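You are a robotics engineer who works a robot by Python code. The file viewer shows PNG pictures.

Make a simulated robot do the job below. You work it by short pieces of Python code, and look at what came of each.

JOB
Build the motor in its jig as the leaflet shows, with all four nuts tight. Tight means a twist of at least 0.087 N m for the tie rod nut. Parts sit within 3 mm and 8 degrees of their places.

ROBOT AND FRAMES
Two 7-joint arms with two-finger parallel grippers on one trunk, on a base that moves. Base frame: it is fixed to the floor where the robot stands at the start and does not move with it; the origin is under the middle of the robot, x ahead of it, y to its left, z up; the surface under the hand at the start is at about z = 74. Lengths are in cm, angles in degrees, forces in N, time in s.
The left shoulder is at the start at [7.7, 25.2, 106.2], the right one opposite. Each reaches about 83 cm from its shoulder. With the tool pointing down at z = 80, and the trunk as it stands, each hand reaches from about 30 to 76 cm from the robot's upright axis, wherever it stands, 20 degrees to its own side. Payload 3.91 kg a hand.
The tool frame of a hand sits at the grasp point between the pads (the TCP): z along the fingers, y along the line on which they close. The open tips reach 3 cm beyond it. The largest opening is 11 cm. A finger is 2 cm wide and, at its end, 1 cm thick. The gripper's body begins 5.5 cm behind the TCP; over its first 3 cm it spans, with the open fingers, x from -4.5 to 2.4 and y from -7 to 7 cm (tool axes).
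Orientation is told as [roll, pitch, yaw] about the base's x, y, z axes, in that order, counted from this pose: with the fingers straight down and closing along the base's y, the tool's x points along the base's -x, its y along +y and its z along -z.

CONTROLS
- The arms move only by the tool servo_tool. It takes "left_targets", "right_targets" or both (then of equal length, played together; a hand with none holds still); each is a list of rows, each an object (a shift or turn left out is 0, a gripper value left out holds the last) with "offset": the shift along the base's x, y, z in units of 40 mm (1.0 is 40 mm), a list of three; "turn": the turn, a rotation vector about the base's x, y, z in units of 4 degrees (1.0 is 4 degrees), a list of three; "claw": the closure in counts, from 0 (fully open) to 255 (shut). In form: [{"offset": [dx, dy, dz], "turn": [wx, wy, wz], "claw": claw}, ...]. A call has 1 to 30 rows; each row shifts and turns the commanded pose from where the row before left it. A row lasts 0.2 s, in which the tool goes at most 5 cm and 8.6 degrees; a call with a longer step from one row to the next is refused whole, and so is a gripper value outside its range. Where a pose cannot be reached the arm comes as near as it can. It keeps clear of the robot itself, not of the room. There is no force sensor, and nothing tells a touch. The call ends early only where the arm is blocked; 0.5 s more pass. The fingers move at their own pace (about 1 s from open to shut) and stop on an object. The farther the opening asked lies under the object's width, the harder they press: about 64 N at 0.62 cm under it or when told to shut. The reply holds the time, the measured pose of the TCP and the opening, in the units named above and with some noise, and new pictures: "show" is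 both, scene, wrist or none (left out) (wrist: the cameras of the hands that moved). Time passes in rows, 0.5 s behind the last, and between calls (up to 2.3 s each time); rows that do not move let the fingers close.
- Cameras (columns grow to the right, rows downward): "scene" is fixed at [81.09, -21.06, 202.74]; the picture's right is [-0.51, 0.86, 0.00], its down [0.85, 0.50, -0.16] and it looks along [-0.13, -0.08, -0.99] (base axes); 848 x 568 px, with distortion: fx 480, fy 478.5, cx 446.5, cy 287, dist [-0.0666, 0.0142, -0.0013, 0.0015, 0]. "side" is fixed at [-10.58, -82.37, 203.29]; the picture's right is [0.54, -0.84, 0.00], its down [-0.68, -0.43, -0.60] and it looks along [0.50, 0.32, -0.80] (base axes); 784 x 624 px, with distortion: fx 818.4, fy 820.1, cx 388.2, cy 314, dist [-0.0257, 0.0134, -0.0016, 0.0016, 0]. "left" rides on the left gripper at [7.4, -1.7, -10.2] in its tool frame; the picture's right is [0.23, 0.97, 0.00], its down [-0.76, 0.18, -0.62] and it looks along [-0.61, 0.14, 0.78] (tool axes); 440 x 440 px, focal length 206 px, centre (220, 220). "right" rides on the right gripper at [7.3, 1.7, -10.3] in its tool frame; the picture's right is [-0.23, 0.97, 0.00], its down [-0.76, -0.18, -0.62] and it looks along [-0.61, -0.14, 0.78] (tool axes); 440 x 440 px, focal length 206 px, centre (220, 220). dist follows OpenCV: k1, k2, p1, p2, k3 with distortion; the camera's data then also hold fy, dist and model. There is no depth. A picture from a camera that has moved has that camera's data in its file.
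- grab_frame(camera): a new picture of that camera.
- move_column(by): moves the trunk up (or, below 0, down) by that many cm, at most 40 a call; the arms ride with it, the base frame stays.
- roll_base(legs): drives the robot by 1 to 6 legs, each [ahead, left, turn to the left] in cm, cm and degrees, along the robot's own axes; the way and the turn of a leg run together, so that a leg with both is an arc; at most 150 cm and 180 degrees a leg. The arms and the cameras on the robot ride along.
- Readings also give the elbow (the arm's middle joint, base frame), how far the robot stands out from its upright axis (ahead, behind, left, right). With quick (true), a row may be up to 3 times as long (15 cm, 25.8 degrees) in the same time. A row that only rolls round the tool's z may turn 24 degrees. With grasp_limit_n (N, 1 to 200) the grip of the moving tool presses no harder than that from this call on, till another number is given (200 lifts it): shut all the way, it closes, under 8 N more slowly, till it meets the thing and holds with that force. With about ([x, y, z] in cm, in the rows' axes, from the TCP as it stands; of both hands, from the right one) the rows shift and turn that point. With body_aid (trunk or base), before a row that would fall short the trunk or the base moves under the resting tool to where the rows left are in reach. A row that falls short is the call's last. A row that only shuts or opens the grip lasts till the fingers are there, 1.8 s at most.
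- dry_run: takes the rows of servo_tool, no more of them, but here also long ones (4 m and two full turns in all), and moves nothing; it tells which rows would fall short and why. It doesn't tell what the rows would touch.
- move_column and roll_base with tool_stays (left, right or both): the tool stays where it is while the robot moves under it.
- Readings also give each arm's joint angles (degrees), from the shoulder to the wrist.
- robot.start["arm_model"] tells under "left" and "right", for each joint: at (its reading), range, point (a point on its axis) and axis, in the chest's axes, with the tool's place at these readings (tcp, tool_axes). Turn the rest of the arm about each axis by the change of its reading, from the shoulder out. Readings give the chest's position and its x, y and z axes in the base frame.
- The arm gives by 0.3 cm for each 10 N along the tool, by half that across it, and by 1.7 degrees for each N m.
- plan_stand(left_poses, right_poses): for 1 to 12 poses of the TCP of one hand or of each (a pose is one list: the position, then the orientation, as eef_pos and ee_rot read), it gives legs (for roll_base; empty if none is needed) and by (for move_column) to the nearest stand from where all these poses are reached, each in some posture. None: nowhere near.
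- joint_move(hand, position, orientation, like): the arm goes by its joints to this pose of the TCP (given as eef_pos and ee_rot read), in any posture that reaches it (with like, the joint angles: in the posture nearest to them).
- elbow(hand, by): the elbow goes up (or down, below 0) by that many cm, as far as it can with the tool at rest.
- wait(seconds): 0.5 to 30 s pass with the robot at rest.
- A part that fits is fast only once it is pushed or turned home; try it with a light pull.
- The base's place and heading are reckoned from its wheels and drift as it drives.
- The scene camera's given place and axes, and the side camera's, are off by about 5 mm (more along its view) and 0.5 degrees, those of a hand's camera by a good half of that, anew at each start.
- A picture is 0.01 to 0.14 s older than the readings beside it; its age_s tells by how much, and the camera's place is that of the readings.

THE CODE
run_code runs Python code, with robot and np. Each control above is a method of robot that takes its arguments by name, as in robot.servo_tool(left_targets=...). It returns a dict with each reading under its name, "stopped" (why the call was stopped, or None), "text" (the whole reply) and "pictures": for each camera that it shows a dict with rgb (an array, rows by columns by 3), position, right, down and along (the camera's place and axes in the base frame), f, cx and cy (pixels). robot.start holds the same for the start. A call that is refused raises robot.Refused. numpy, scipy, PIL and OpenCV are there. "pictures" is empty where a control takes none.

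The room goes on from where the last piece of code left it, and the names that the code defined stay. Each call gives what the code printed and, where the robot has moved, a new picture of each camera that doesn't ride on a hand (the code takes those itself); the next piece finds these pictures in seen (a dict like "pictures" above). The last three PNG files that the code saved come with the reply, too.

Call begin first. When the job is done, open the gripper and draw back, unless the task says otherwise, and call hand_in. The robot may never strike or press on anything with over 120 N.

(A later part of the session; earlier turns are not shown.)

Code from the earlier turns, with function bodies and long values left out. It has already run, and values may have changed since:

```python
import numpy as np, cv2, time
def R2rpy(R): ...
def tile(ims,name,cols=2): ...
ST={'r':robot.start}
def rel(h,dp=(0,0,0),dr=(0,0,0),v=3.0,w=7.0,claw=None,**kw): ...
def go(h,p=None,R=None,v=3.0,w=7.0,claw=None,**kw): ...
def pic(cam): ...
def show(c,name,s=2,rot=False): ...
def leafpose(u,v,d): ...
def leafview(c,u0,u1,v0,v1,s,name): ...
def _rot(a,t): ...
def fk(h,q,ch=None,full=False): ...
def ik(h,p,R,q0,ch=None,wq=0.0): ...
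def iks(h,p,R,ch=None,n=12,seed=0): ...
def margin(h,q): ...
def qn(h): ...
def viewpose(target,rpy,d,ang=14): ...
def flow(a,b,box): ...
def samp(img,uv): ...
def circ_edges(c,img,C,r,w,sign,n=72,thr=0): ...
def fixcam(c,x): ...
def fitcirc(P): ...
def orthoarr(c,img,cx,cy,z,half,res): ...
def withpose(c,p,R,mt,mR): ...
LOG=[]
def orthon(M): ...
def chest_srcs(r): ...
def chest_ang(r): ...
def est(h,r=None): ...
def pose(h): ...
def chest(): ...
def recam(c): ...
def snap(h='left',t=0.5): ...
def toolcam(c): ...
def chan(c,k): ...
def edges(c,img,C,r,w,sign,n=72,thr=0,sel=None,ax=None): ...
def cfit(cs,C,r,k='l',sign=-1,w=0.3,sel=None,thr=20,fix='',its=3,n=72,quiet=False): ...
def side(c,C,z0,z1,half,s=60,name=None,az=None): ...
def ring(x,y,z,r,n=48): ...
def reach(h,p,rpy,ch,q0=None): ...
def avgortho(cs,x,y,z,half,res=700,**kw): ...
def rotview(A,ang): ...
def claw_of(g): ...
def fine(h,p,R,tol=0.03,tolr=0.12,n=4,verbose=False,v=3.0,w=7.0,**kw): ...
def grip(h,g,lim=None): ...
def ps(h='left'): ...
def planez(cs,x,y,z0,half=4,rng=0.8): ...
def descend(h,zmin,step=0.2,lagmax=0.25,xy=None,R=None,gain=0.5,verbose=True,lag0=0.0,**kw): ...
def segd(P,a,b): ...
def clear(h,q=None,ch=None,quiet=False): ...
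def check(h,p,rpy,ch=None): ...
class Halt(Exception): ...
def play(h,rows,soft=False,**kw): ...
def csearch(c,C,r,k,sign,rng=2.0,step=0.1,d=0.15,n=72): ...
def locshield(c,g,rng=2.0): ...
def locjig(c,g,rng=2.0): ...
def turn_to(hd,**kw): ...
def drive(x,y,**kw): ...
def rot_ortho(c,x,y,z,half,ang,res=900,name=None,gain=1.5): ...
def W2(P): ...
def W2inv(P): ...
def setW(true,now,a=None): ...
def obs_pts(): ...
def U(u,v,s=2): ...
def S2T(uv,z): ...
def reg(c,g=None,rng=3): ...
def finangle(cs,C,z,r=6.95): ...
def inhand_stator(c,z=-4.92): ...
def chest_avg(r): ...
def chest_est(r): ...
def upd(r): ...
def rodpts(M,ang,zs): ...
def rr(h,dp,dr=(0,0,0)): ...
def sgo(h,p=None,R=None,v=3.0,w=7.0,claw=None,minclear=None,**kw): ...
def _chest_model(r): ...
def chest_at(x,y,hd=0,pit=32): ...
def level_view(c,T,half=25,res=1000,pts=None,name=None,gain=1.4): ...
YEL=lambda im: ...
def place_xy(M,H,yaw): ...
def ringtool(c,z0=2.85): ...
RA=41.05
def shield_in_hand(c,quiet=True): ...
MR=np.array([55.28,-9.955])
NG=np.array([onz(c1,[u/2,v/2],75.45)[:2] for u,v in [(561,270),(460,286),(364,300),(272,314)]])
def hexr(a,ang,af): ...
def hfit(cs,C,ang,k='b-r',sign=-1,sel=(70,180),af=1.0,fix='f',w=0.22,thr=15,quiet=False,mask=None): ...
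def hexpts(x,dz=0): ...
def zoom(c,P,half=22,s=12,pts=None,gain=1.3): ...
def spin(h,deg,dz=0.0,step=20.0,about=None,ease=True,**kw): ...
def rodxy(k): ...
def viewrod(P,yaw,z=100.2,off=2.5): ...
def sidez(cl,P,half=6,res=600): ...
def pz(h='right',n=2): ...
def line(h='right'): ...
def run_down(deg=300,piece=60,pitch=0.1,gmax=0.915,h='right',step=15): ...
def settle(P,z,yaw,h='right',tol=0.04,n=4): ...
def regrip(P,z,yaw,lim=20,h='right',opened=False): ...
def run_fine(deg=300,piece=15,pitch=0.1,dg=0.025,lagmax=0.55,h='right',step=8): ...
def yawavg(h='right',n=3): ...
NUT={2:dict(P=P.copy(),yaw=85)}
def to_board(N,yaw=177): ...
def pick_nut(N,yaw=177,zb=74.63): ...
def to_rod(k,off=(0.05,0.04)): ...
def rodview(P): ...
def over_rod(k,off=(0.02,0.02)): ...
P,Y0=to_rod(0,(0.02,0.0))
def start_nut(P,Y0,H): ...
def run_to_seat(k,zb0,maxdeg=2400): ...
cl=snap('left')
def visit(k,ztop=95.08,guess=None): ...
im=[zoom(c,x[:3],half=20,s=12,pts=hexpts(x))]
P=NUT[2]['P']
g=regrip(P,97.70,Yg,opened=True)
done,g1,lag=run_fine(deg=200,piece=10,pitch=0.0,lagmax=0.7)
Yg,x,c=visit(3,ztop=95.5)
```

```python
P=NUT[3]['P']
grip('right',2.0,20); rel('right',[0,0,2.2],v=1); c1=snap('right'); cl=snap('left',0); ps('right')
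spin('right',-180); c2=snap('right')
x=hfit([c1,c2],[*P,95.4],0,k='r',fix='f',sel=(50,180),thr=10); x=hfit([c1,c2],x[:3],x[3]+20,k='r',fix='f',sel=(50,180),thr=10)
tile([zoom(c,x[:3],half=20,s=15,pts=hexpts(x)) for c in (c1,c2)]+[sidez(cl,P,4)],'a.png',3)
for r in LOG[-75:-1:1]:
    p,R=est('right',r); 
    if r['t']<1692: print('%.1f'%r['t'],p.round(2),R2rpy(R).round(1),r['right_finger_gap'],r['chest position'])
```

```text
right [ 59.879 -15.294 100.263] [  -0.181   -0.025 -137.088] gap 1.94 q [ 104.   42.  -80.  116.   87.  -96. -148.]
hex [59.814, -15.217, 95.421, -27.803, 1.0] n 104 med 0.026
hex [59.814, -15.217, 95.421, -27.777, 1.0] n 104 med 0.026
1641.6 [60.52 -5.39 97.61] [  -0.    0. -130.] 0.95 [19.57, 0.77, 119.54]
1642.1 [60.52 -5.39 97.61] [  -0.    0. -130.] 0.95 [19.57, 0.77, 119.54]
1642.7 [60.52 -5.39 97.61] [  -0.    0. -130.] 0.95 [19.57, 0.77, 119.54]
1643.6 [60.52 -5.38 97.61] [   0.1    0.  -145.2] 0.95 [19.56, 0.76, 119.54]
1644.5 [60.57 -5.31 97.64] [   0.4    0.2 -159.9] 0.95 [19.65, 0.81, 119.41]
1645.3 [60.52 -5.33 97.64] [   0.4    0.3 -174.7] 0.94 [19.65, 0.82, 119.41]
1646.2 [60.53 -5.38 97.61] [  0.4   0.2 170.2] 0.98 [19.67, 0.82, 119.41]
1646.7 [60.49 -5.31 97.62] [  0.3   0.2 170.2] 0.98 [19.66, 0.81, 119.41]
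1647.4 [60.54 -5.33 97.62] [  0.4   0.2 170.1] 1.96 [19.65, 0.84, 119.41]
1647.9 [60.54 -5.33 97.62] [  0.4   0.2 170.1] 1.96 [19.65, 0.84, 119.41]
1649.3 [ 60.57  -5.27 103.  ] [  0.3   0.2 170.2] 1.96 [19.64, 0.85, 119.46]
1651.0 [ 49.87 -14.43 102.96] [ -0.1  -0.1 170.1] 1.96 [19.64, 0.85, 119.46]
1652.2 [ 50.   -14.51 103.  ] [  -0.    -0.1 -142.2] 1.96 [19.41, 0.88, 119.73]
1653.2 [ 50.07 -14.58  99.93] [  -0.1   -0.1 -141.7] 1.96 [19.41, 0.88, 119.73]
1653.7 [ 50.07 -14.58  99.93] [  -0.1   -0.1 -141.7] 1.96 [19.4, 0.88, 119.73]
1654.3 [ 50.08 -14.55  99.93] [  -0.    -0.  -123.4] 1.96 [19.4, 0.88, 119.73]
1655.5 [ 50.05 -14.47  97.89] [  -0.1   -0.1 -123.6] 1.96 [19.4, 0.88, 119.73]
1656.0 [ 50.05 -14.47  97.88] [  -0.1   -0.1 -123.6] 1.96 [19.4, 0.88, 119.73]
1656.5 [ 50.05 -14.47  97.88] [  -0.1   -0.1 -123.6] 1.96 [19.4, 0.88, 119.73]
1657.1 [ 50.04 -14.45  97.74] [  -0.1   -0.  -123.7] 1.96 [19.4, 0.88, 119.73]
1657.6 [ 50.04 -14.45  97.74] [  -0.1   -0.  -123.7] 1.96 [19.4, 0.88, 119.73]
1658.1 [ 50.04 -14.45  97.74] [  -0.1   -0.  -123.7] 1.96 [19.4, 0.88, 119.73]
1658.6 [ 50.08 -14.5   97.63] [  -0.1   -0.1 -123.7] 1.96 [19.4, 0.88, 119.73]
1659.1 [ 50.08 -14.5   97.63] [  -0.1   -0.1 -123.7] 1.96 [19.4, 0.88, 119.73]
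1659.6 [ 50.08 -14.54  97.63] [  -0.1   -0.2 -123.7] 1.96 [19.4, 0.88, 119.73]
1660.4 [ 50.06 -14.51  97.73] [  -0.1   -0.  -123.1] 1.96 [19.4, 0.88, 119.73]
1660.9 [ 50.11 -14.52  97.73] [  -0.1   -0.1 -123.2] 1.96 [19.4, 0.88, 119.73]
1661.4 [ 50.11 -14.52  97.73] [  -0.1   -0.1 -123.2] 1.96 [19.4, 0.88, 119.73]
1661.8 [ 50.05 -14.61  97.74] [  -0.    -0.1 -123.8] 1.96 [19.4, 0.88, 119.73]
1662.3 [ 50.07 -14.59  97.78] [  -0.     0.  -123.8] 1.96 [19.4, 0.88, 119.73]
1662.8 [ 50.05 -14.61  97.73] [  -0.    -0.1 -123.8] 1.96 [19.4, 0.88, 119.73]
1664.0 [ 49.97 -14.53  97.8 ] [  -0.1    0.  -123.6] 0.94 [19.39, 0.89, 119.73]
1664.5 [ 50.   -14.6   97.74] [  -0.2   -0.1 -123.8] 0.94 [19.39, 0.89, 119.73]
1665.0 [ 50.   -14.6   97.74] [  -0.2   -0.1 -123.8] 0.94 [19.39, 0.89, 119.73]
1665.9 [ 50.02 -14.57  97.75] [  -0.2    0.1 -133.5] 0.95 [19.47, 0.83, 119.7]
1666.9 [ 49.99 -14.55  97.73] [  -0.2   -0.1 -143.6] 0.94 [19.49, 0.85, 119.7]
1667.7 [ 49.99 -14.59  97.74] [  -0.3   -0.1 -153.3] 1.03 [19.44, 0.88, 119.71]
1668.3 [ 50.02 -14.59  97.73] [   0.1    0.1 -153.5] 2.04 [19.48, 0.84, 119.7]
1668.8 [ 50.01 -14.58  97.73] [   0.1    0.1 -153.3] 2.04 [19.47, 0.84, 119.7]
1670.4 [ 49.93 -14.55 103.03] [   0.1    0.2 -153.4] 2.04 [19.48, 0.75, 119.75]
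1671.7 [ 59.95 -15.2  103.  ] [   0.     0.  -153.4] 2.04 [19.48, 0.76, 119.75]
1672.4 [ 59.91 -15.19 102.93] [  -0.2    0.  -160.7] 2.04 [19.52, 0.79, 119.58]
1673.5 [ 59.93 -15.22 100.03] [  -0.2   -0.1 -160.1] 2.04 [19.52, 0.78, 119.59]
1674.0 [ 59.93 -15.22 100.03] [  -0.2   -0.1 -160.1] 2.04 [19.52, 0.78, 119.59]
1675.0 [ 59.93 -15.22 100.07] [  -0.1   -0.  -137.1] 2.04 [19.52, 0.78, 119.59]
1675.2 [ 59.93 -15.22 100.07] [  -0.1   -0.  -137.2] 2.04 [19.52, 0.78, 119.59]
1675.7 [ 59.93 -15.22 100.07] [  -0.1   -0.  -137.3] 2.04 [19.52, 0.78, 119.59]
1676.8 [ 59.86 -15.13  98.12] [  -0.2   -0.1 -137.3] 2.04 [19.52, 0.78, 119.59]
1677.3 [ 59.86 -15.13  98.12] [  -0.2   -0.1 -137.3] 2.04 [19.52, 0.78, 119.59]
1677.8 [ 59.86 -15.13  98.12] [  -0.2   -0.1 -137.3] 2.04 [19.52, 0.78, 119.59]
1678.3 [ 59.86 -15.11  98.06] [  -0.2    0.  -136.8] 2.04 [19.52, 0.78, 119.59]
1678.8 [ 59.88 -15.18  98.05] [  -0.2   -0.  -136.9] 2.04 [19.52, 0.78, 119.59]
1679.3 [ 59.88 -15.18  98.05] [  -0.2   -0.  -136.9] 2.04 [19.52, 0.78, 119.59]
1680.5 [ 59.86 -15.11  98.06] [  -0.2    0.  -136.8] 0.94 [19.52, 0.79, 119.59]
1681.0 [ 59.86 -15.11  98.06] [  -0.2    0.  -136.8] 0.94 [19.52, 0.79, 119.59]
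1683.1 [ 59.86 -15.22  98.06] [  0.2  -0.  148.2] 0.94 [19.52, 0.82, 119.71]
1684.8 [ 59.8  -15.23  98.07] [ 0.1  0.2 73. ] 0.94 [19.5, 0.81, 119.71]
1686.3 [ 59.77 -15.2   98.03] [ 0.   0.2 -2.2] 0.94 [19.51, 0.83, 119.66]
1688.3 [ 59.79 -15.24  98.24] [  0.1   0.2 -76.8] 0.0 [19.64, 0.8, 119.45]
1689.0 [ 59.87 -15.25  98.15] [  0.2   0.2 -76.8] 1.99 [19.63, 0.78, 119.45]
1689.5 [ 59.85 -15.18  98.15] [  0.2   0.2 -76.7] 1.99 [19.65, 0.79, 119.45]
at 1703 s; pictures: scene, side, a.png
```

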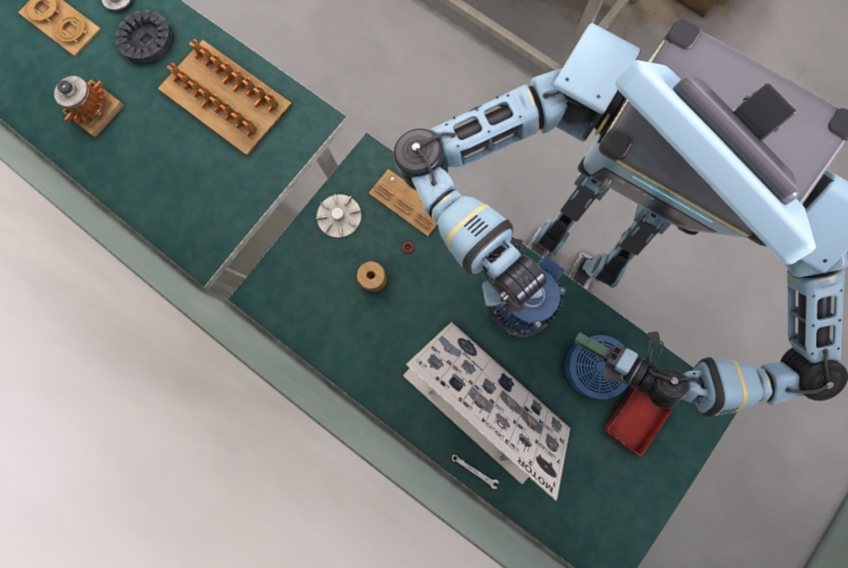

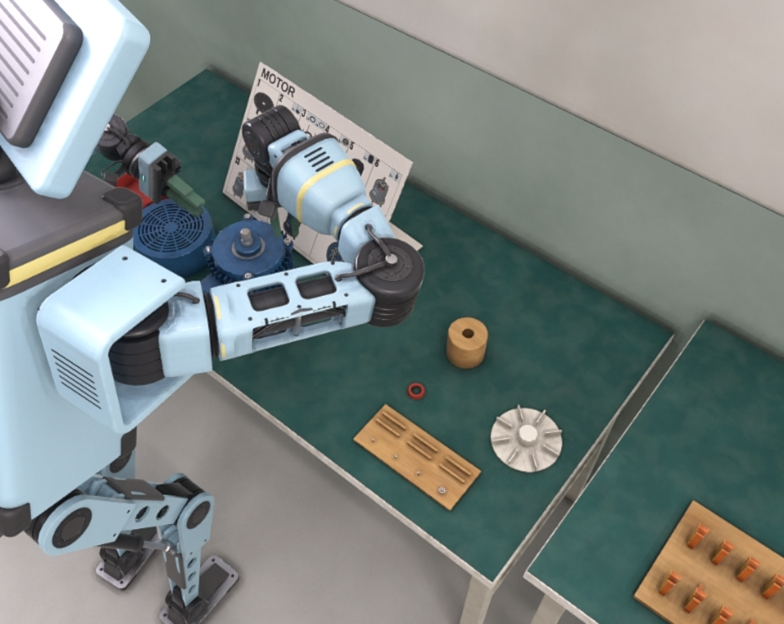

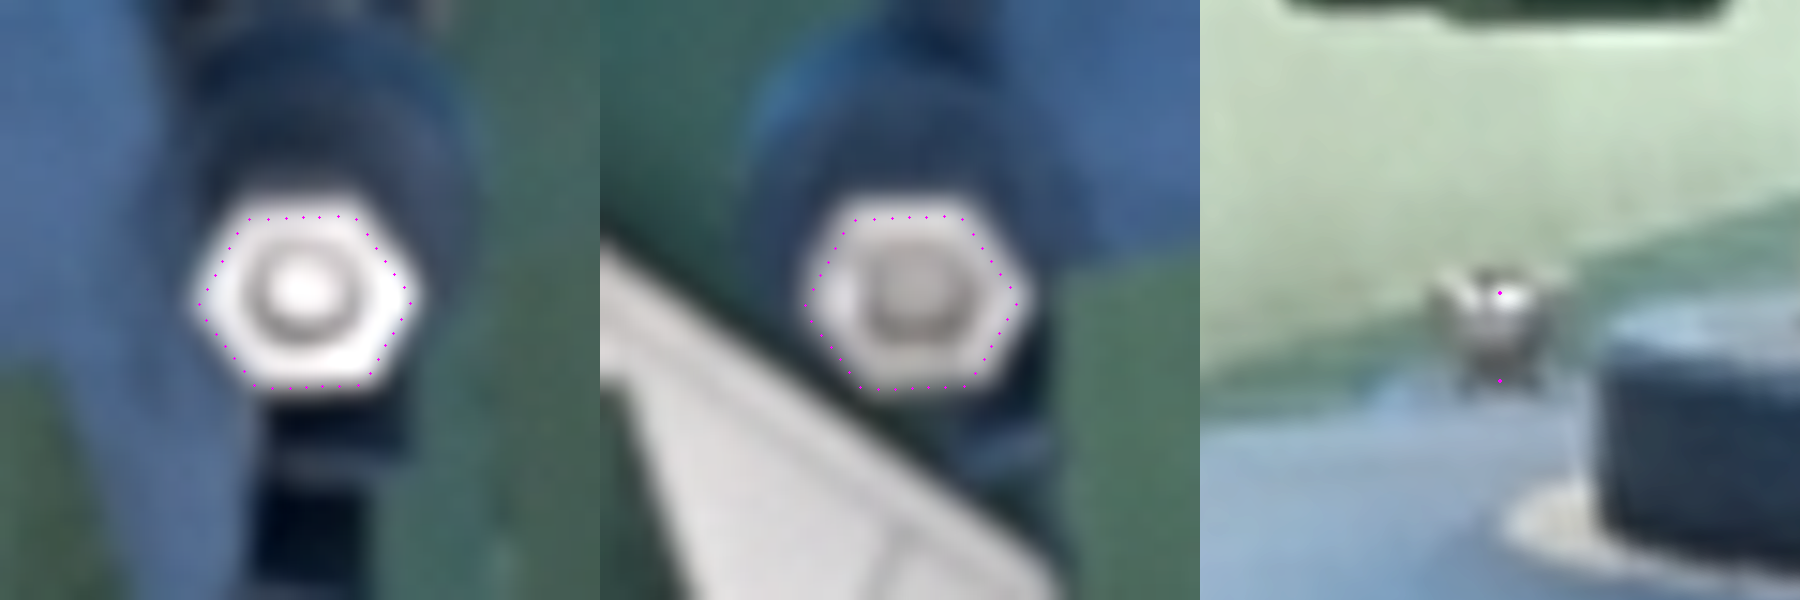

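```python
def run_down(deg=300,piece=60,pitch=0.1,gmax=0.915,h='right',step=15):
    out=[]; done=0
    while done<deg-1e-6:
        d=min(piece,deg-done); spin(h,-d,dz=-pitch*d/360,step=step); done+=d
        p,R=pose(h); g=ST['r'][h+'_finger_gap']; out.append('%.1f:%.2f/%.2f'%(R2rpy(R)[2],p[2],g))
        if g>gmax or g<0.7: break
    print('   ',' '.join(out)); return done,g
def run_to_seat(k,zb0,maxdeg=2400):
    n=NUT[k]; P=n['P']; Y=n['Y0']
    while n['turned']<maxdeg:
        zb=zb0-0.1*n['turned']/360; z=max(zb+2.95,zb0-0.505+3.15+(0.08 if n['turned']<1450 else 0))
        g=regrip(P,z,Y); assert 0.86<g<0.98
        if n['turned']<1450: done,g1=run_down(piece=75,gmax=g+0.025)
        else: done,g1,lag=run_fine(piece=30 if n['turned']<1600 else 10,pitch=0.03 if n['turned']<1700 else 0.0,lagmax=0.8)
        n['turned']+=done; n['yaw']=(Y-done)%360
        if done<300 or g1>g+0.025 or g1<0.7: break
    print(k,n)
P=NUT[3]['P']=np.array([59.83,-15.2])
g=regrip(P,97.88,182.2,opened=True); assert 0.86<g<0.98
done,g1=run_down(deg=259.2,piece=65,gmax=g+0.025); NUT[3]['turned']=581+done
assert done>259 and abs(g1-g)<0.03
run_to_seat(3,95.05)
cl=snap('left')
I,v=level_view(cl,[*MR,94],half=24,res=1000,name='a.png',pts=rodpts(MR,RA,[94.58,95.27]),gain=1.4)
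```

```text
regrip at [ 59.85 -15.23  97.85] gap 0.92
    117.3:97.84/0.92 52.2:97.87/0.92 -12.8:97.83/0.92 -77.0:97.79/0.92
   regrip at [ 59.8  -15.18  97.73] gap 0.92
    147.8:97.76/0.92 72.9:97.71/0.92 -2.0:97.69/0.92 -76.9:97.74/0.92
   regrip at [ 59.84 -15.19  97.74] gap 0.89
    147.8:97.76/0.89 73.0:97.74/0.89 -2.1:97.72/0.89 -77.2:97.75/0.89
   regrip at [ 59.82 -15.22  97.79] gap 0.92
    148.2:97.81/0.92 73.1:97.76/0.92 -2.0:97.69/0.92 -76.7:97.73/0.92
   regrip at [ 59.79 -15.19  97.72] gap 0.92
    10:0.2/97.85/0.92 20:0.3/97.85/0.92 30:0.2/97.77/0.92 40:0.1/97.83/0.92 50:0.1/97.80/0.92 60:0.2/97.79/0.92 70:0.2/97.81/0.93 80:0.4/97.83/0.93 90:0.6/97.81/1.00
3 {'P': array([ 59.83, -15.2 ]), 'yaw': 133.0, 'turned': 1830.2, 'Y0': 223.0}
at 1790 s; pictures: scene, side, a.png
```

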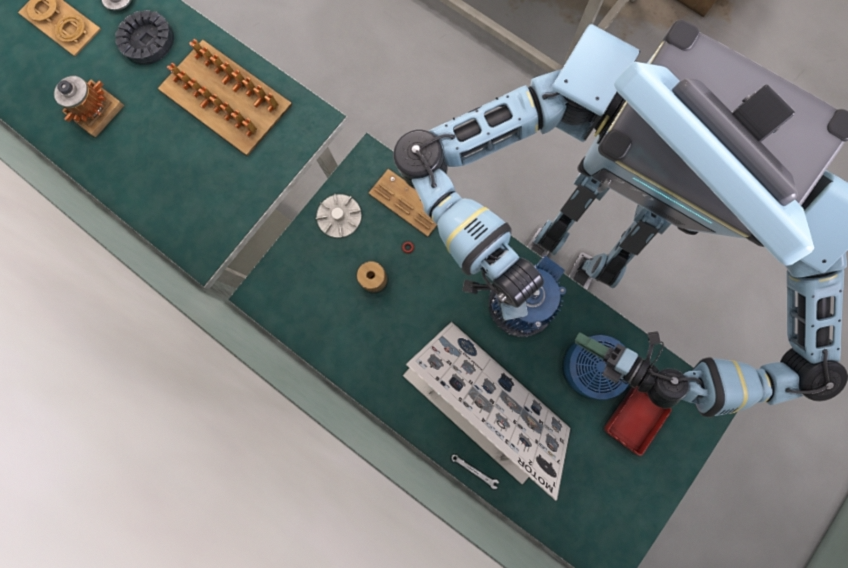

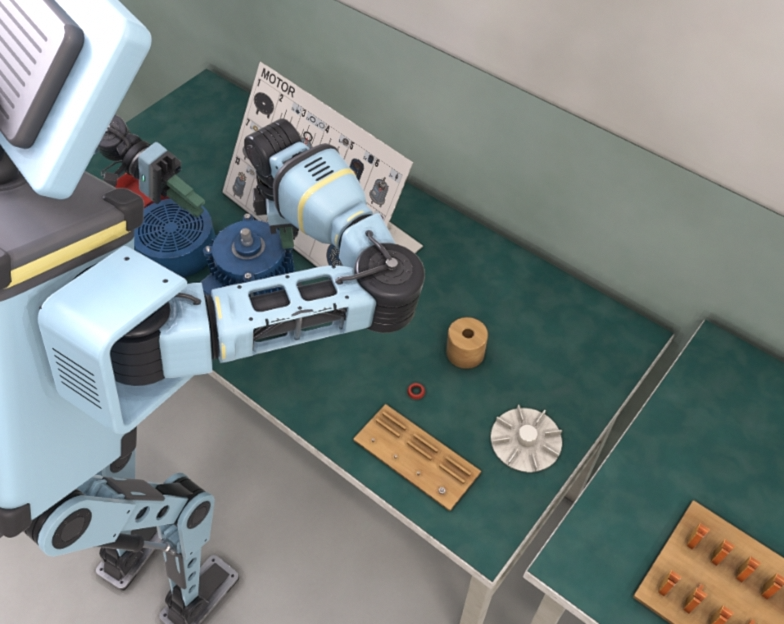

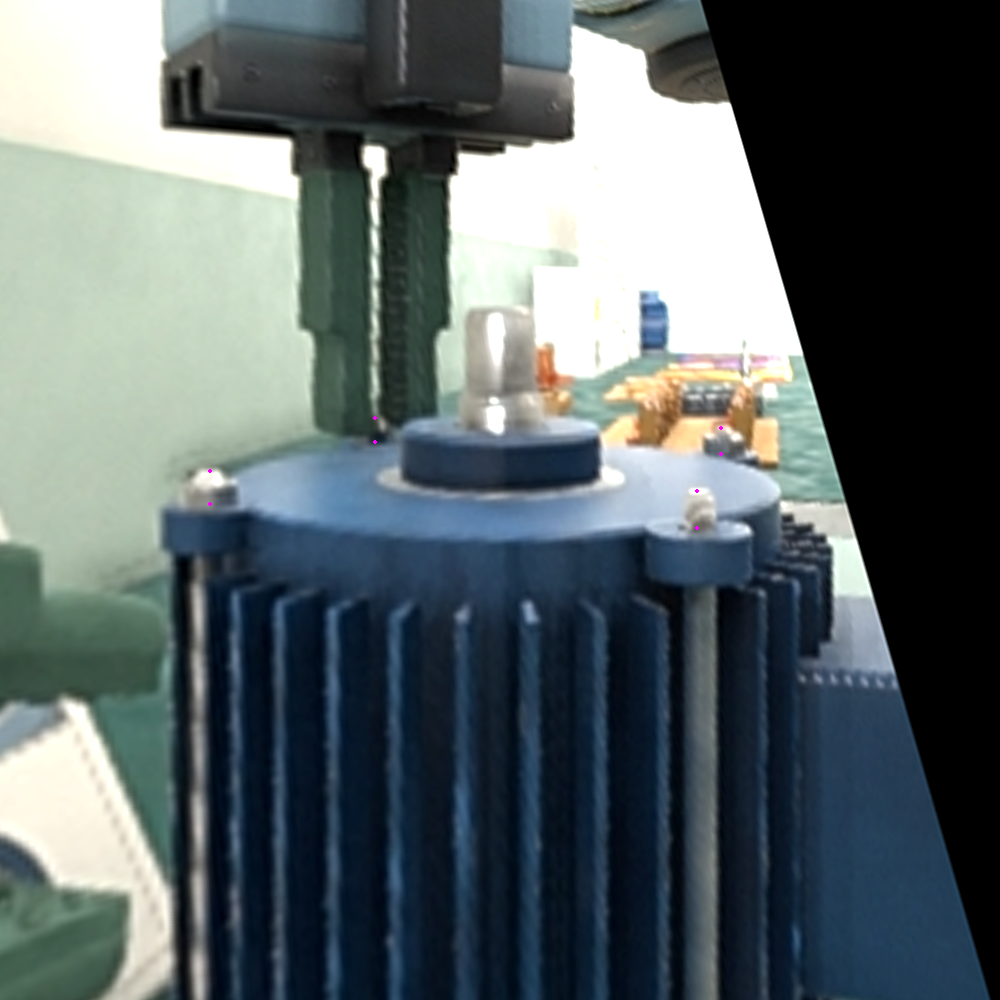

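```python
NUT[3].update(yaw=143,turned=1820,zg=97.70)
grip('right',2.0,20)
to_board(NG[3]+[0.08,-0.15],117)
H=pick_nut(NG[3]+[0.08,-0.15],117); print({k:H[k] for k in('zbot','off','gap')})
im=[zoom(H['c0'],H['x'][:3],half=20,s=12,pts=hexpts(H['x'])),zoom(toolcam(H['c']),[0,0,2.55],half=20,s=12,pts=hexpts([0,0,H['zbot']-0.52,90,1.0]))]
tile(im,'b.png',2)
assert 0.85<H['gap']<0.97
P,Y0=to_rod(1,(0.02,0.02)); print(P,Y0); c1=rodview(P)
```

```text
right [ 43.92  -58.543  79.791] [ -0.124  -0.089 117.054] gap 2.15 q [  76.   98.  -97.  102.   86.  -48. -111.]
hex [43.986, -58.656, 75.21, 25.746, 1.0] n 44 med 0.010
hex [43.987, -58.655, 75.21, 25.803, 1.0] n 44 med 0.009
78.26(-0.01|43.92,-58.72) 78.23(0.06|43.97,-58.67) 78.08(0.01|43.96,-58.68) 78.00(0.03|44.00,-58.64) 77.93(0.06|44.04,-58.66) 77.78(0.01|44.01,-58.60) 77.71(0.04|44.05,-58.68) 77.59(0.02|43.99,-58.64) 77.61(0.14|44.03,-58.66) 77.56(0.19|44.01,-58.66) 77.57(0.27|44.02,-58.64)
hex [43.986, -58.618, 75.149, 29.48, 1.0] n 44 med 0.024
board 74.56870417322745 tcp [ 43.947 -58.643  77.714] nut-tcp [0.039 0.026]
gap 0.89 nut bottom in tool 3.12
{'zbot': np.float64(3.1212543758481672), 'off': array([-0.006, -0.046]), 'gap': 0.89}
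right [ 50.792  -4.733 100.945] [   0.381    0.243 -111.011] gap 0.89 q [ 105.   25.  -84.  124.   88.  -96. -149.]
[50.703 -4.656] 249
at 1828 s; pictures: scene, side, b.png, a.png
```

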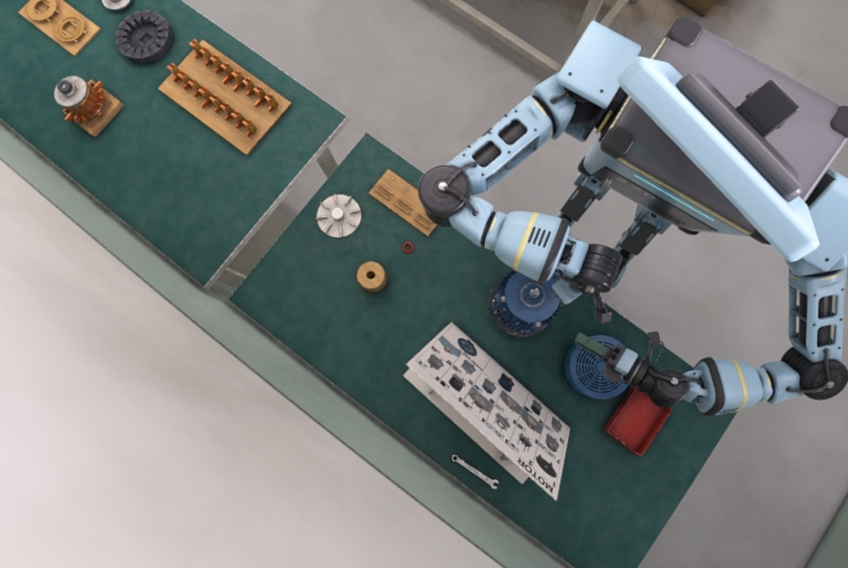

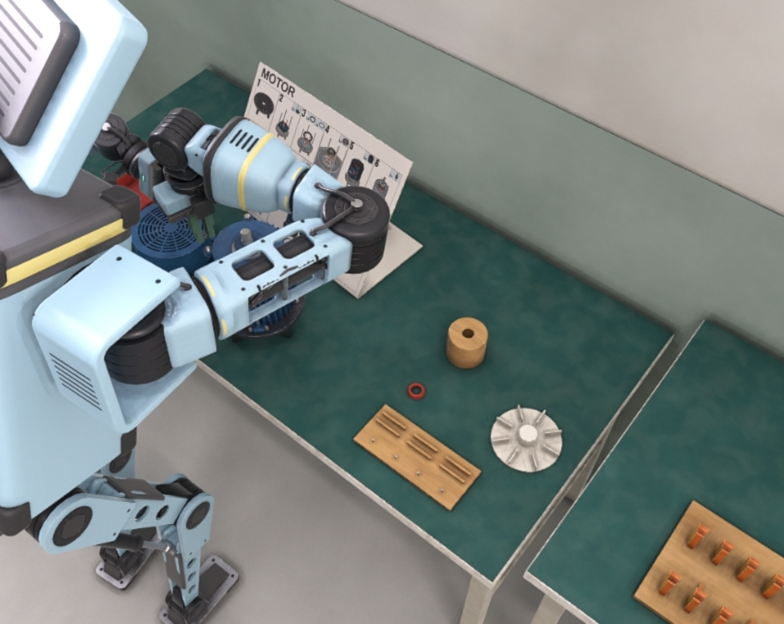

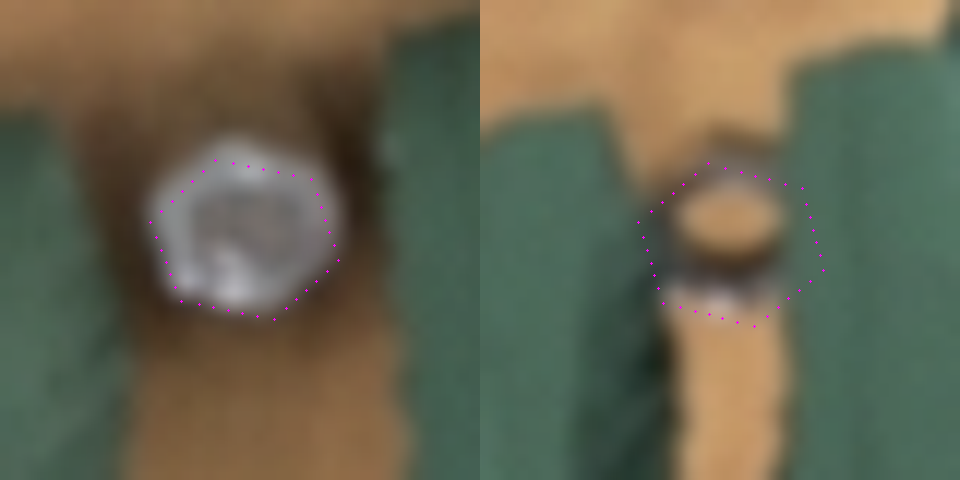

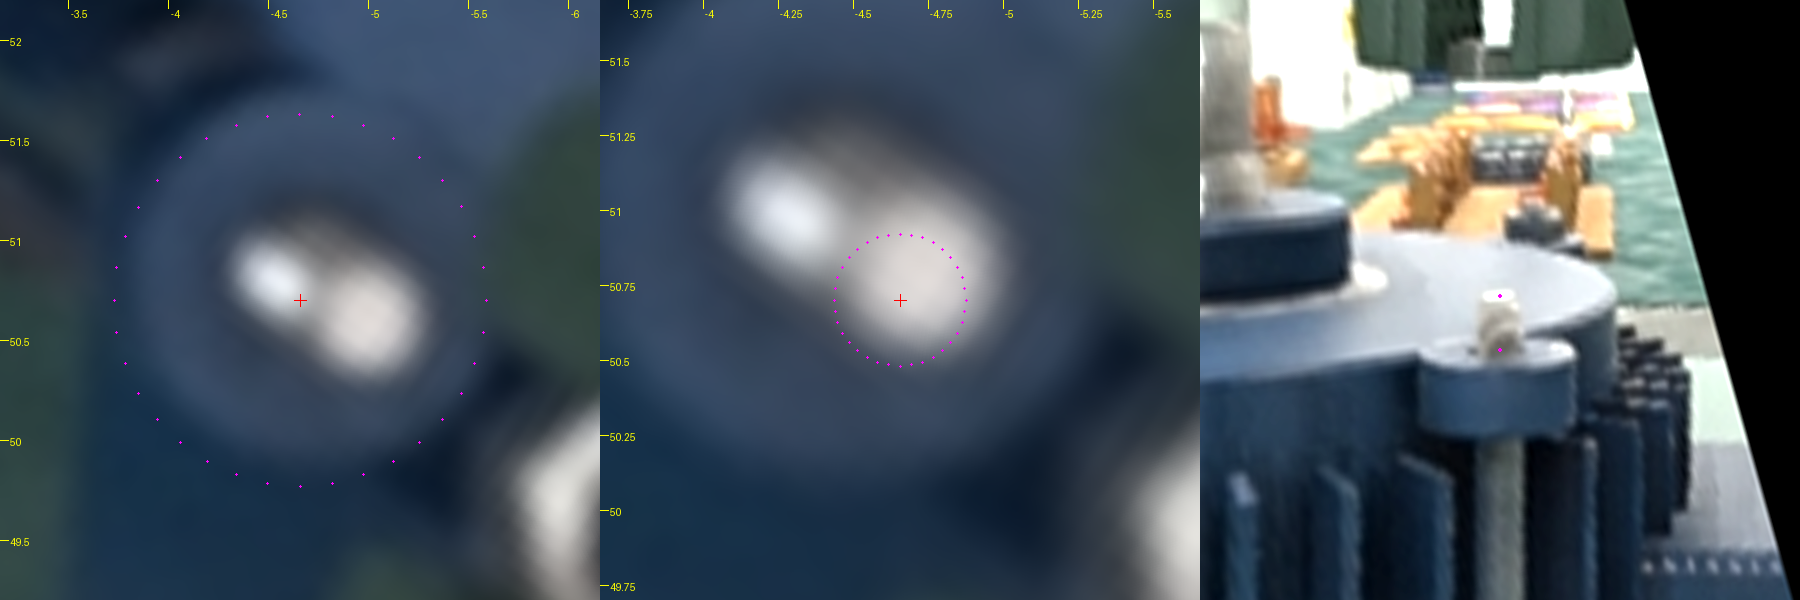

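```python
P=np.array([50.79,-4.72]); done,c=start_nut(P,Y0,H); print(done)
c1=snap('right'); cl=snap('left',0)
tile([zoom(toolcam(k),[0,0,2.6],half=25,s=12,pts=hexpts([0,0,2.6,90,1.0])) for k in (c,c1)]+[sidez(cl,P)],'b.png',3)
assert done==300
NUT[1]=dict(P=P.copy(),Y0=Y0,turned=300)
run_to_seat(1,95.04)
cl=snap('left')
I,v=level_view(cl,[*MR,94],half=24,res=1000,name='a.png',pts=rodpts(MR,RA,[94.58,95.27]),gain=1.4)
```

```text
98.74(-0.03|50.81,-4.65) 98.63(-0.06|50.86,-4.63) 98.63(0.02|50.82,-4.83) 98.52(-0.01|50.74,-4.71) 98.43(-0.02|50.81,-4.72) 98.36(-0.01|50.85,-4.72) 98.27(-0.02|50.71,-4.62) 98.17(-0.04|50.79,-4.80) 98.18(0.05|50.75,-4.74) 98.13(0.08|50.78,-4.79) 98.17(0.19|50.74,-4.74)
nut bottom at 95.03
    -171.1:98.09/0.89 129.1:98.10/0.89 68.9:98.07/0.89 9.1:98.05/0.89 -51.0:98.07/0.89
turned 300 z 98.15232688951103 98.0706874204155 pulled 98.00205845969428
300
   regrip at [50.8  -4.66 97.88] gap 0.91
    173.9:97.86/0.91 99.1:97.87/0.91 23.8:97.87/0.91 -51.2:97.86/0.91
   regrip at [50.78 -4.75 97.76] gap 0.93
    173.8:97.82/0.93 99.0:97.81/0.93 24.2:97.83/0.93 -50.9:97.84/0.93
   regrip at [50.78 -4.7  97.81] gap 0.94
    173.7:97.74/0.94 98.7:97.74/0.94 24.0:97.71/0.94 -51.4:97.71/0.94
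   regrip at [50.82 -4.69 97.74] gap 0.96
    174.2:97.66/0.96 98.7:97.68/0.96 24.0:97.67/0.96 -51.4:97.64/0.96
   regrip at [50.78 -4.68 97.69] gap 0.9
    30:0.3/97.67/0.90 60:0.4/97.67/0.90 90:0.3/97.68/0.90 120:0.3/97.64/0.90 150:0.4/97.68/0.90 180:0.2/97.64/0.90 210:0.3/97.60/0.90 240:0.4/97.65/0.90 270:0.4/97.63/0.90 300:0.5/97.68/0.91
   regrip at [50.78 -4.75 97.69] gap 0.93
    10:0.4/97.73/0.94 20:0.4/97.75/0.94 30:0.3/97.74/0.95 40:0.2/97.74/0.96
1 {'P': array([50.79, -4.72]), 'Y0': 249, 'turned': 1840, 'yaw': 209}
at 1969 s; pictures: scene, side, b.png, a.png
```

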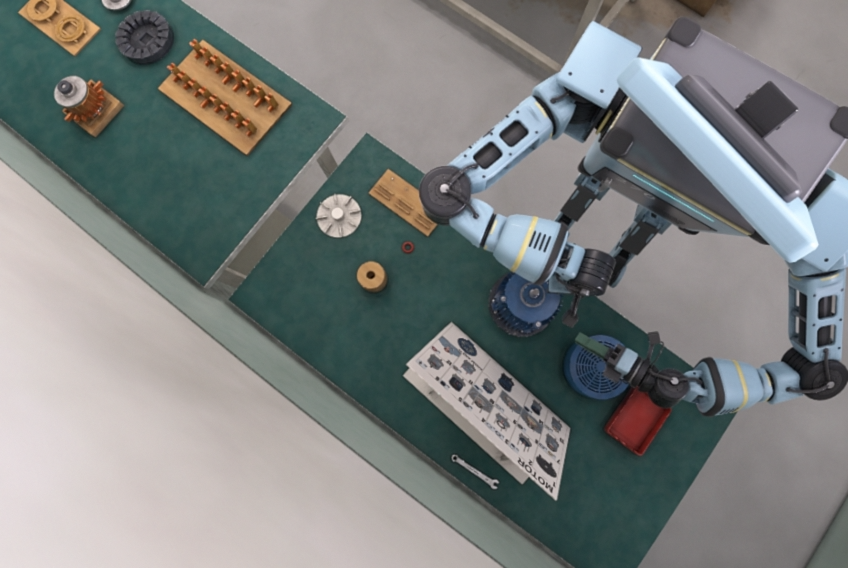

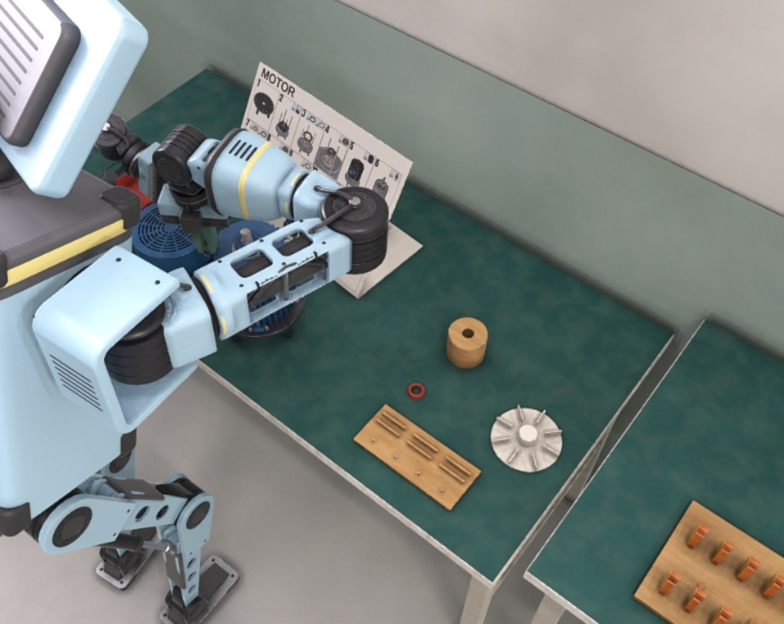

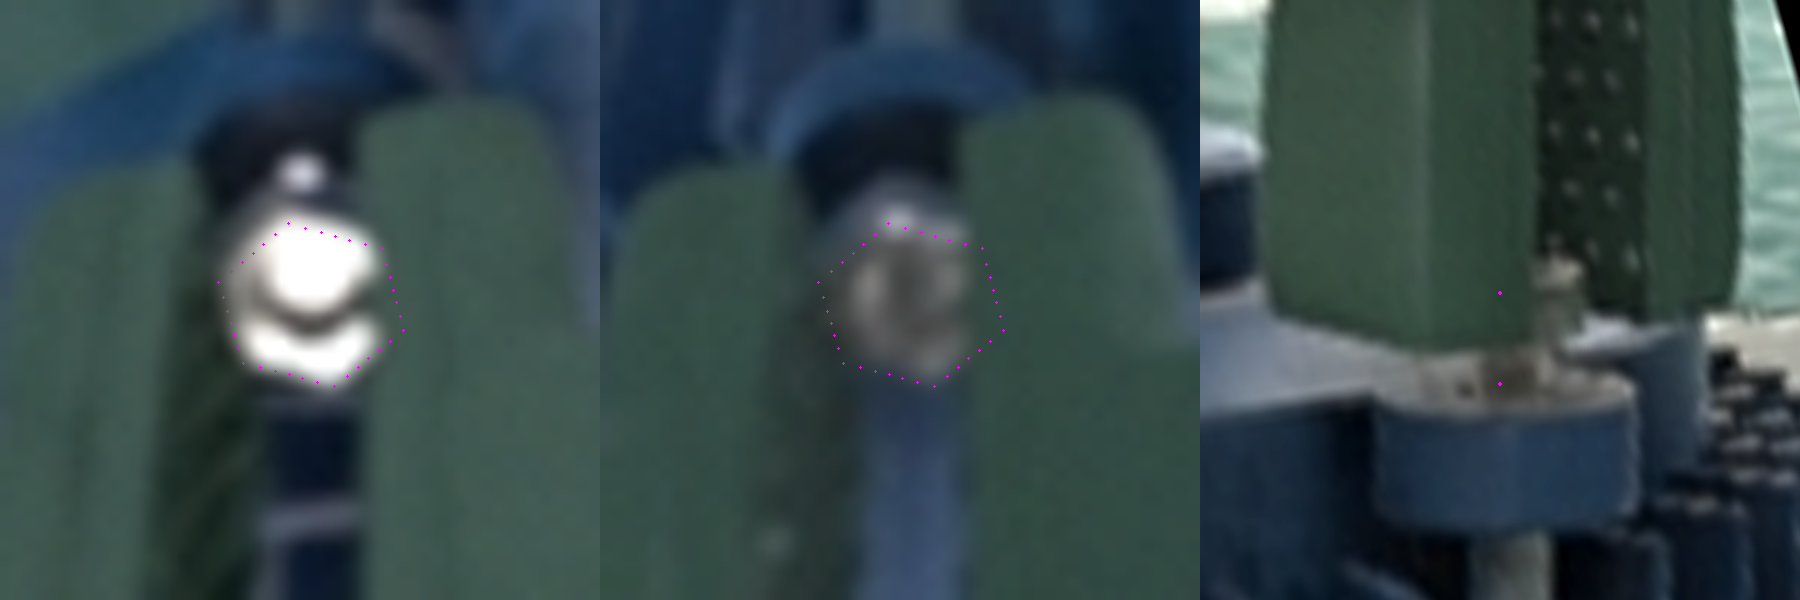

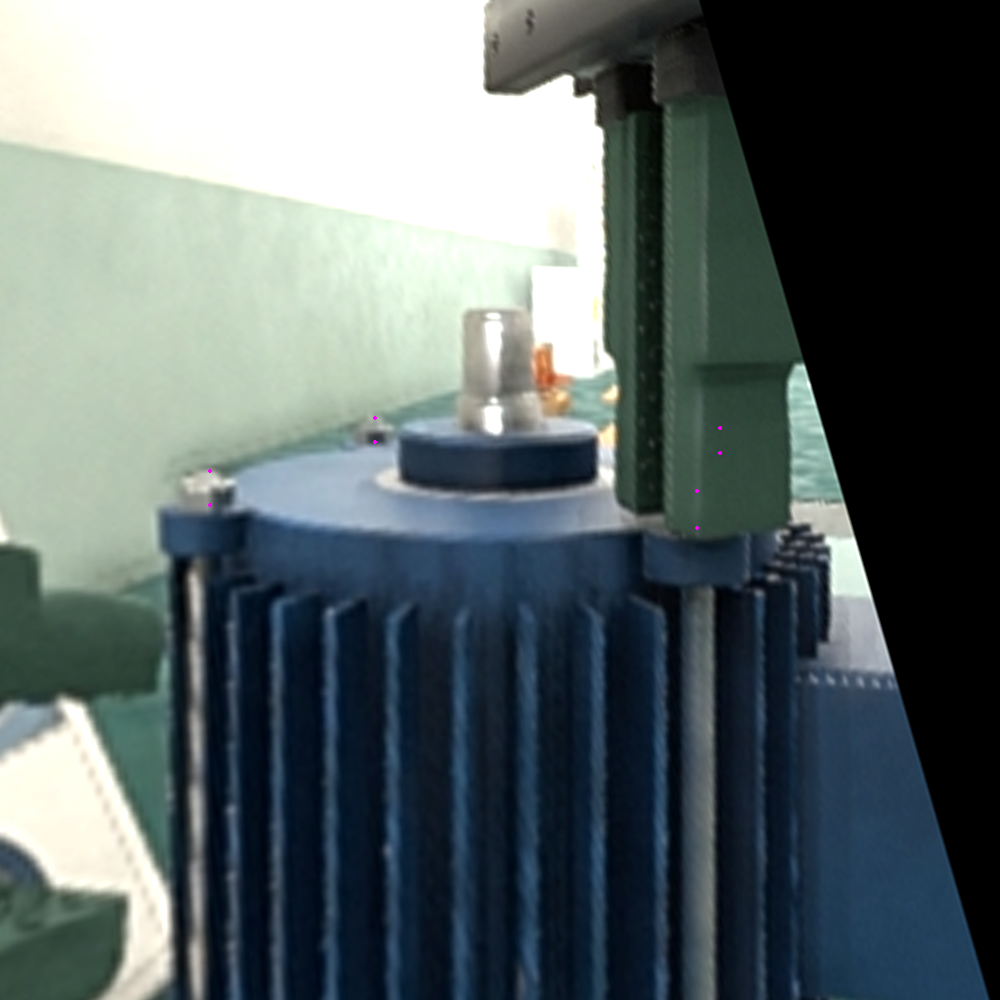

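```python
def q7avg(n=4,h='right'):
    v=[]
    for i in range(n):
        upd(robot.wait(seconds=0.5)); v.append(R2rpy(pose(h)[1])[2]); v.append(ST['r'][h+'_ee_rot'][2])
    v=np.array(v); return v[0]+np.mean((v-v[0]+180)%360-180)
def torque_up(lim,step=4,maxdeg=120,rise=0.05):
    grip('right',0,lim); upd(robot.wait(seconds=1)); g0=ST['r']['right_finger_gap']; done=0; out=[]; gm=g0
    while done<maxdeg:
        spin('right',-step); done+=step; g=ST['r']['right_finger_gap']; gm=min(gm,g); out.append('%d:%.2f'%(done,g))
        if g>gm+rise or g<0.7: break
    ya=q7avg(); grip('right',2.0,lim); yb=q7avg(); sb=(ya-yb+180)%360-180
    print('   g0',g0,' '.join(out),'| spring-back %.2f deg = %.2f N m'%(sb,sb/1.7)); return done,yb
def tighten(k,lim):
    Yg,x,c=visit(k); n=NUT[k]; P=n['P']; a0=(x[3]-90)%60
    spin('right',(Yg-R2rpy(pose('right')[1])[2]+180)%360-180)
    g=regrip(P,n['zg'],Yg,opened=True,lim=lim); assert 0.8<g<0.98
    done,y=torque_up(lim); n['yaw']=(y+12)%360
    rel('right',[0,0,2.3],v=1); c=snap('right')
    x=hfit([c],[*P,95.08],n['yaw']+90,k='r',fix='zf',sel=(50,180),thr=10,quiet=True); n['yaw']=(x[3]-90)%360
    print('   rod',k,'nut moved %.0f deg (mod 60), hand %d'%((a0-(x[3]-90)+10)%60-10,done)); return zoom(c,x[:3],half=16,s=12,pts=hexpts(x))
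NUT[1]['zg']=97.68
done,y=torque_up(45); NUT[1]['yaw']=(y+12)%360
im=[tighten(k,45) for k in (3,0,2)]; tile(im,'a.png',3)
```

```text
g0 0.92 4:0.92 8:0.91 12:0.91 16:0.92 20:0.92 24:0.92 28:0.92 32:0.92 36:0.93 40:0.99 | spring-back 0.04 deg = 0.02 N m
hex [59.832, -15.182, 95.08, 231.322, 1.0] n 52 med 0.014
rod 3 expected yaw 23 seen 21.322494279067428 21.32396055390751 -> grip yaw 201.32249427906743
   regrip at [ 59.93 -15.2   97.68] gap 0.88
   g0 0.88 4:0.88 8:0.88 12:0.88 16:0.88 20:0.88 24:0.88 28:0.89 32:0.89 36:0.89 40:0.89 44:0.89 48:0.89 52:0.89 56:0.89 60:0.89 64:0.92 68:0.97 | spring-back 0.53 deg = 0.31 N m
   rod 3 nut moved -2 deg (mod 60), hand 68
hex [60.541, -5.404, 95.08, 280.398, 1.0] n 52 med 0.016
rod 0 expected yaw 0 seen 10.397853625596554 10.395946897957685 -> grip yaw 190.39785362559655
   regrip at [60.53 -5.36 97.67] gap 0.89
   g0 0.88 4:0.88 8:0.88 12:0.88 16:0.88 20:0.89 24:0.89 28:0.89 32:0.89 36:0.89 40:0.89 44:0.89 48:0.90 52:0.94 | spring-back 0.00 deg = 0.00 N m
   rod 0 nut moved 43 deg (mod 60), hand 52
hex [50.062, -14.495, 95.08, 305.826, 1.0] n 52 med 0.027
rod 2 expected yaw 36.5 seen 35.82626716017256 45.631078564525296 -> grip yaw 215.82626716017256
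   regrip at [ 50.05 -14.48  97.7 ] gap 0.93
   g0 0.92 4:0.92 8:0.92 12:0.92 16:0.92 20:0.92 24:0.92 28:0.92 32:0.92 36:0.92 40:0.92 44:0.91 48:0.92 52:0.92 56:0.92 60:0.92 64:0.93 68:0.93 72:0.93 76:0.98 | spring-back 0.48 deg = 0.28 N m
   rod 2 nut moved 2 deg (mod 60), hand 76
at 2076 s; pictures: scene, side, a.png
```

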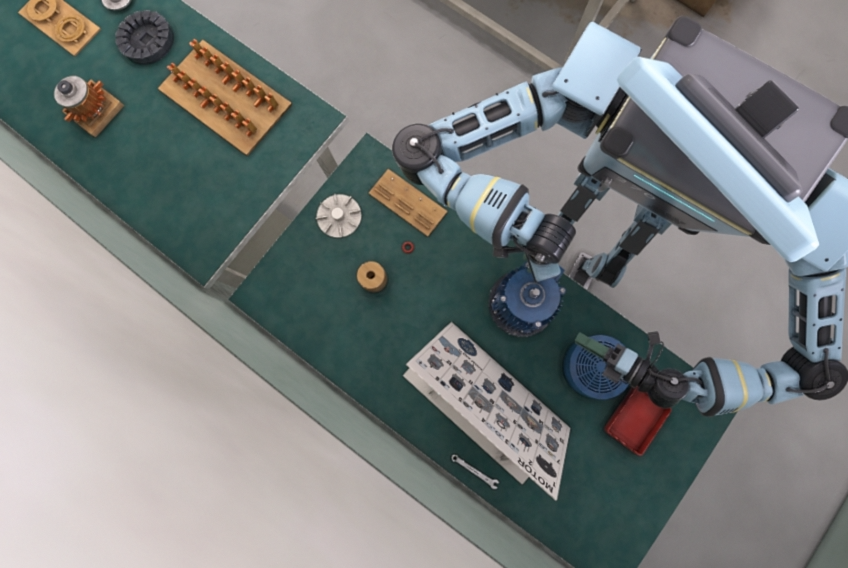

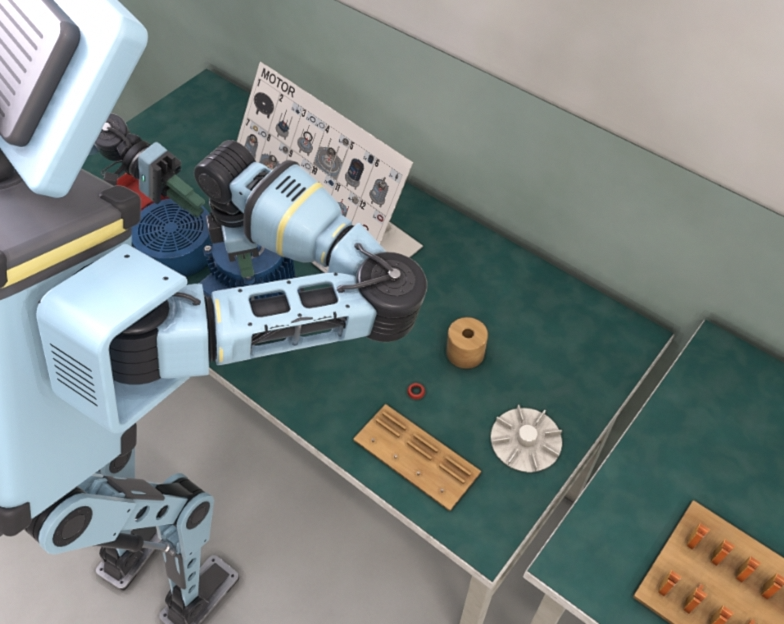

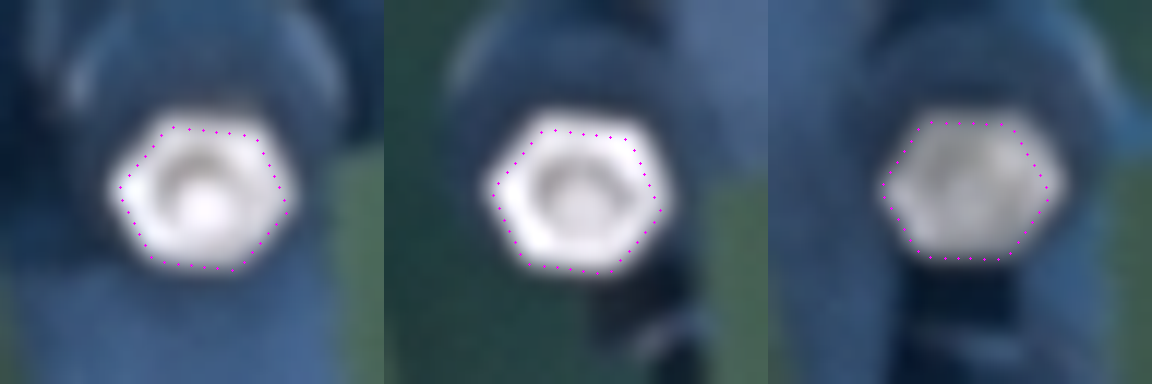

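```python
im=[tighten(k,60) for k in (1,3,0,2)]; tile(im,'b.png',4)
cl=snap('left')
I,v=level_view(cl,[*MR,94],half=24,res=1000,name='a.png',pts=rodpts(MR,RA,[94.58,95.27]),gain=1.4)
```

```text
hex [50.751, -4.735, 95.08, 269.671, 1.0] n 52 med 0.013
rod 1 expected yaw 1.1977845518457002 seen 59.67092940102941 59.67174437066768 -> grip yaw 239.6709294010294
   regrip at [50.76 -4.79 97.64] gap 0.9
   g0 0.9 4:0.90 8:0.90 12:0.91 16:0.91 20:0.91 24:0.91 28:0.90 32:0.90 36:0.91 40:0.91 44:0.91 48:0.91 52:0.88 56:0.88 60:0.95 | spring-back 0.63 deg = 0.37 N m
   rod 1 nut moved -2 deg (mod 60), hand 60
hex [59.829, -15.213, 95.08, 234.109, 1.0] n 52 med 0.018
rod 3 expected yaw 22.925144979484543 seen 24.108520567705312 24.11448337616335 -> grip yaw 204.1085205677053
   regrip at [ 59.86 -15.19  97.66] gap 0.89
   g0 0.89 4:0.89 8:0.89 12:0.89 16:0.90 20:0.90 24:0.90 28:0.89 32:0.89 36:0.90 40:0.91 44:0.91 48:0.92 52:0.95 | spring-back 0.54 deg = 0.32 N m
   rod 3 nut moved 38 deg (mod 60), hand 52
hex [60.508, -5.34, 95.08, 241.06, 1.0] n 52 med 0.024
rod 0 expected yaw 27.213556777324072 seen 31.05964902245711 30.98924501880279 -> grip yaw 211.0596490224571
   regrip at [60.57 -5.42 97.64] gap 0.89
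   g0 0.88 4:0.88 8:0.88 12:0.88 16:0.89 20:0.89 24:0.89 28:0.89 32:0.88 36:0.88 40:0.89 44:0.89 48:0.90 52:0.90 56:0.95 | spring-back 0.48 deg = 0.29 N m
   rod 0 nut moved 45 deg (mod 60), hand 56
hex [50.082, -14.509, 95.08, 240.052, 1.0] n 52 med 0.016
rod 2 expected yaw 34.291869435227824 seen 30.052421197907563 30.04637867275119 -> grip yaw 210.05242119790756
   regrip at [ 50.01 -14.51  97.68] gap 0.87
   g0 0.88 4:0.88 8:0.88 12:0.88 16:0.88 20:0.87 24:0.88 28:0.88 32:0.88 36:0.89 40:0.89 44:0.96 | spring-back 0.06 deg = 0.04 N m
   rod 2 nut moved 41 deg (mod 60), hand 44
at 2199 s; pictures: scene, side, b.png, a.png
```

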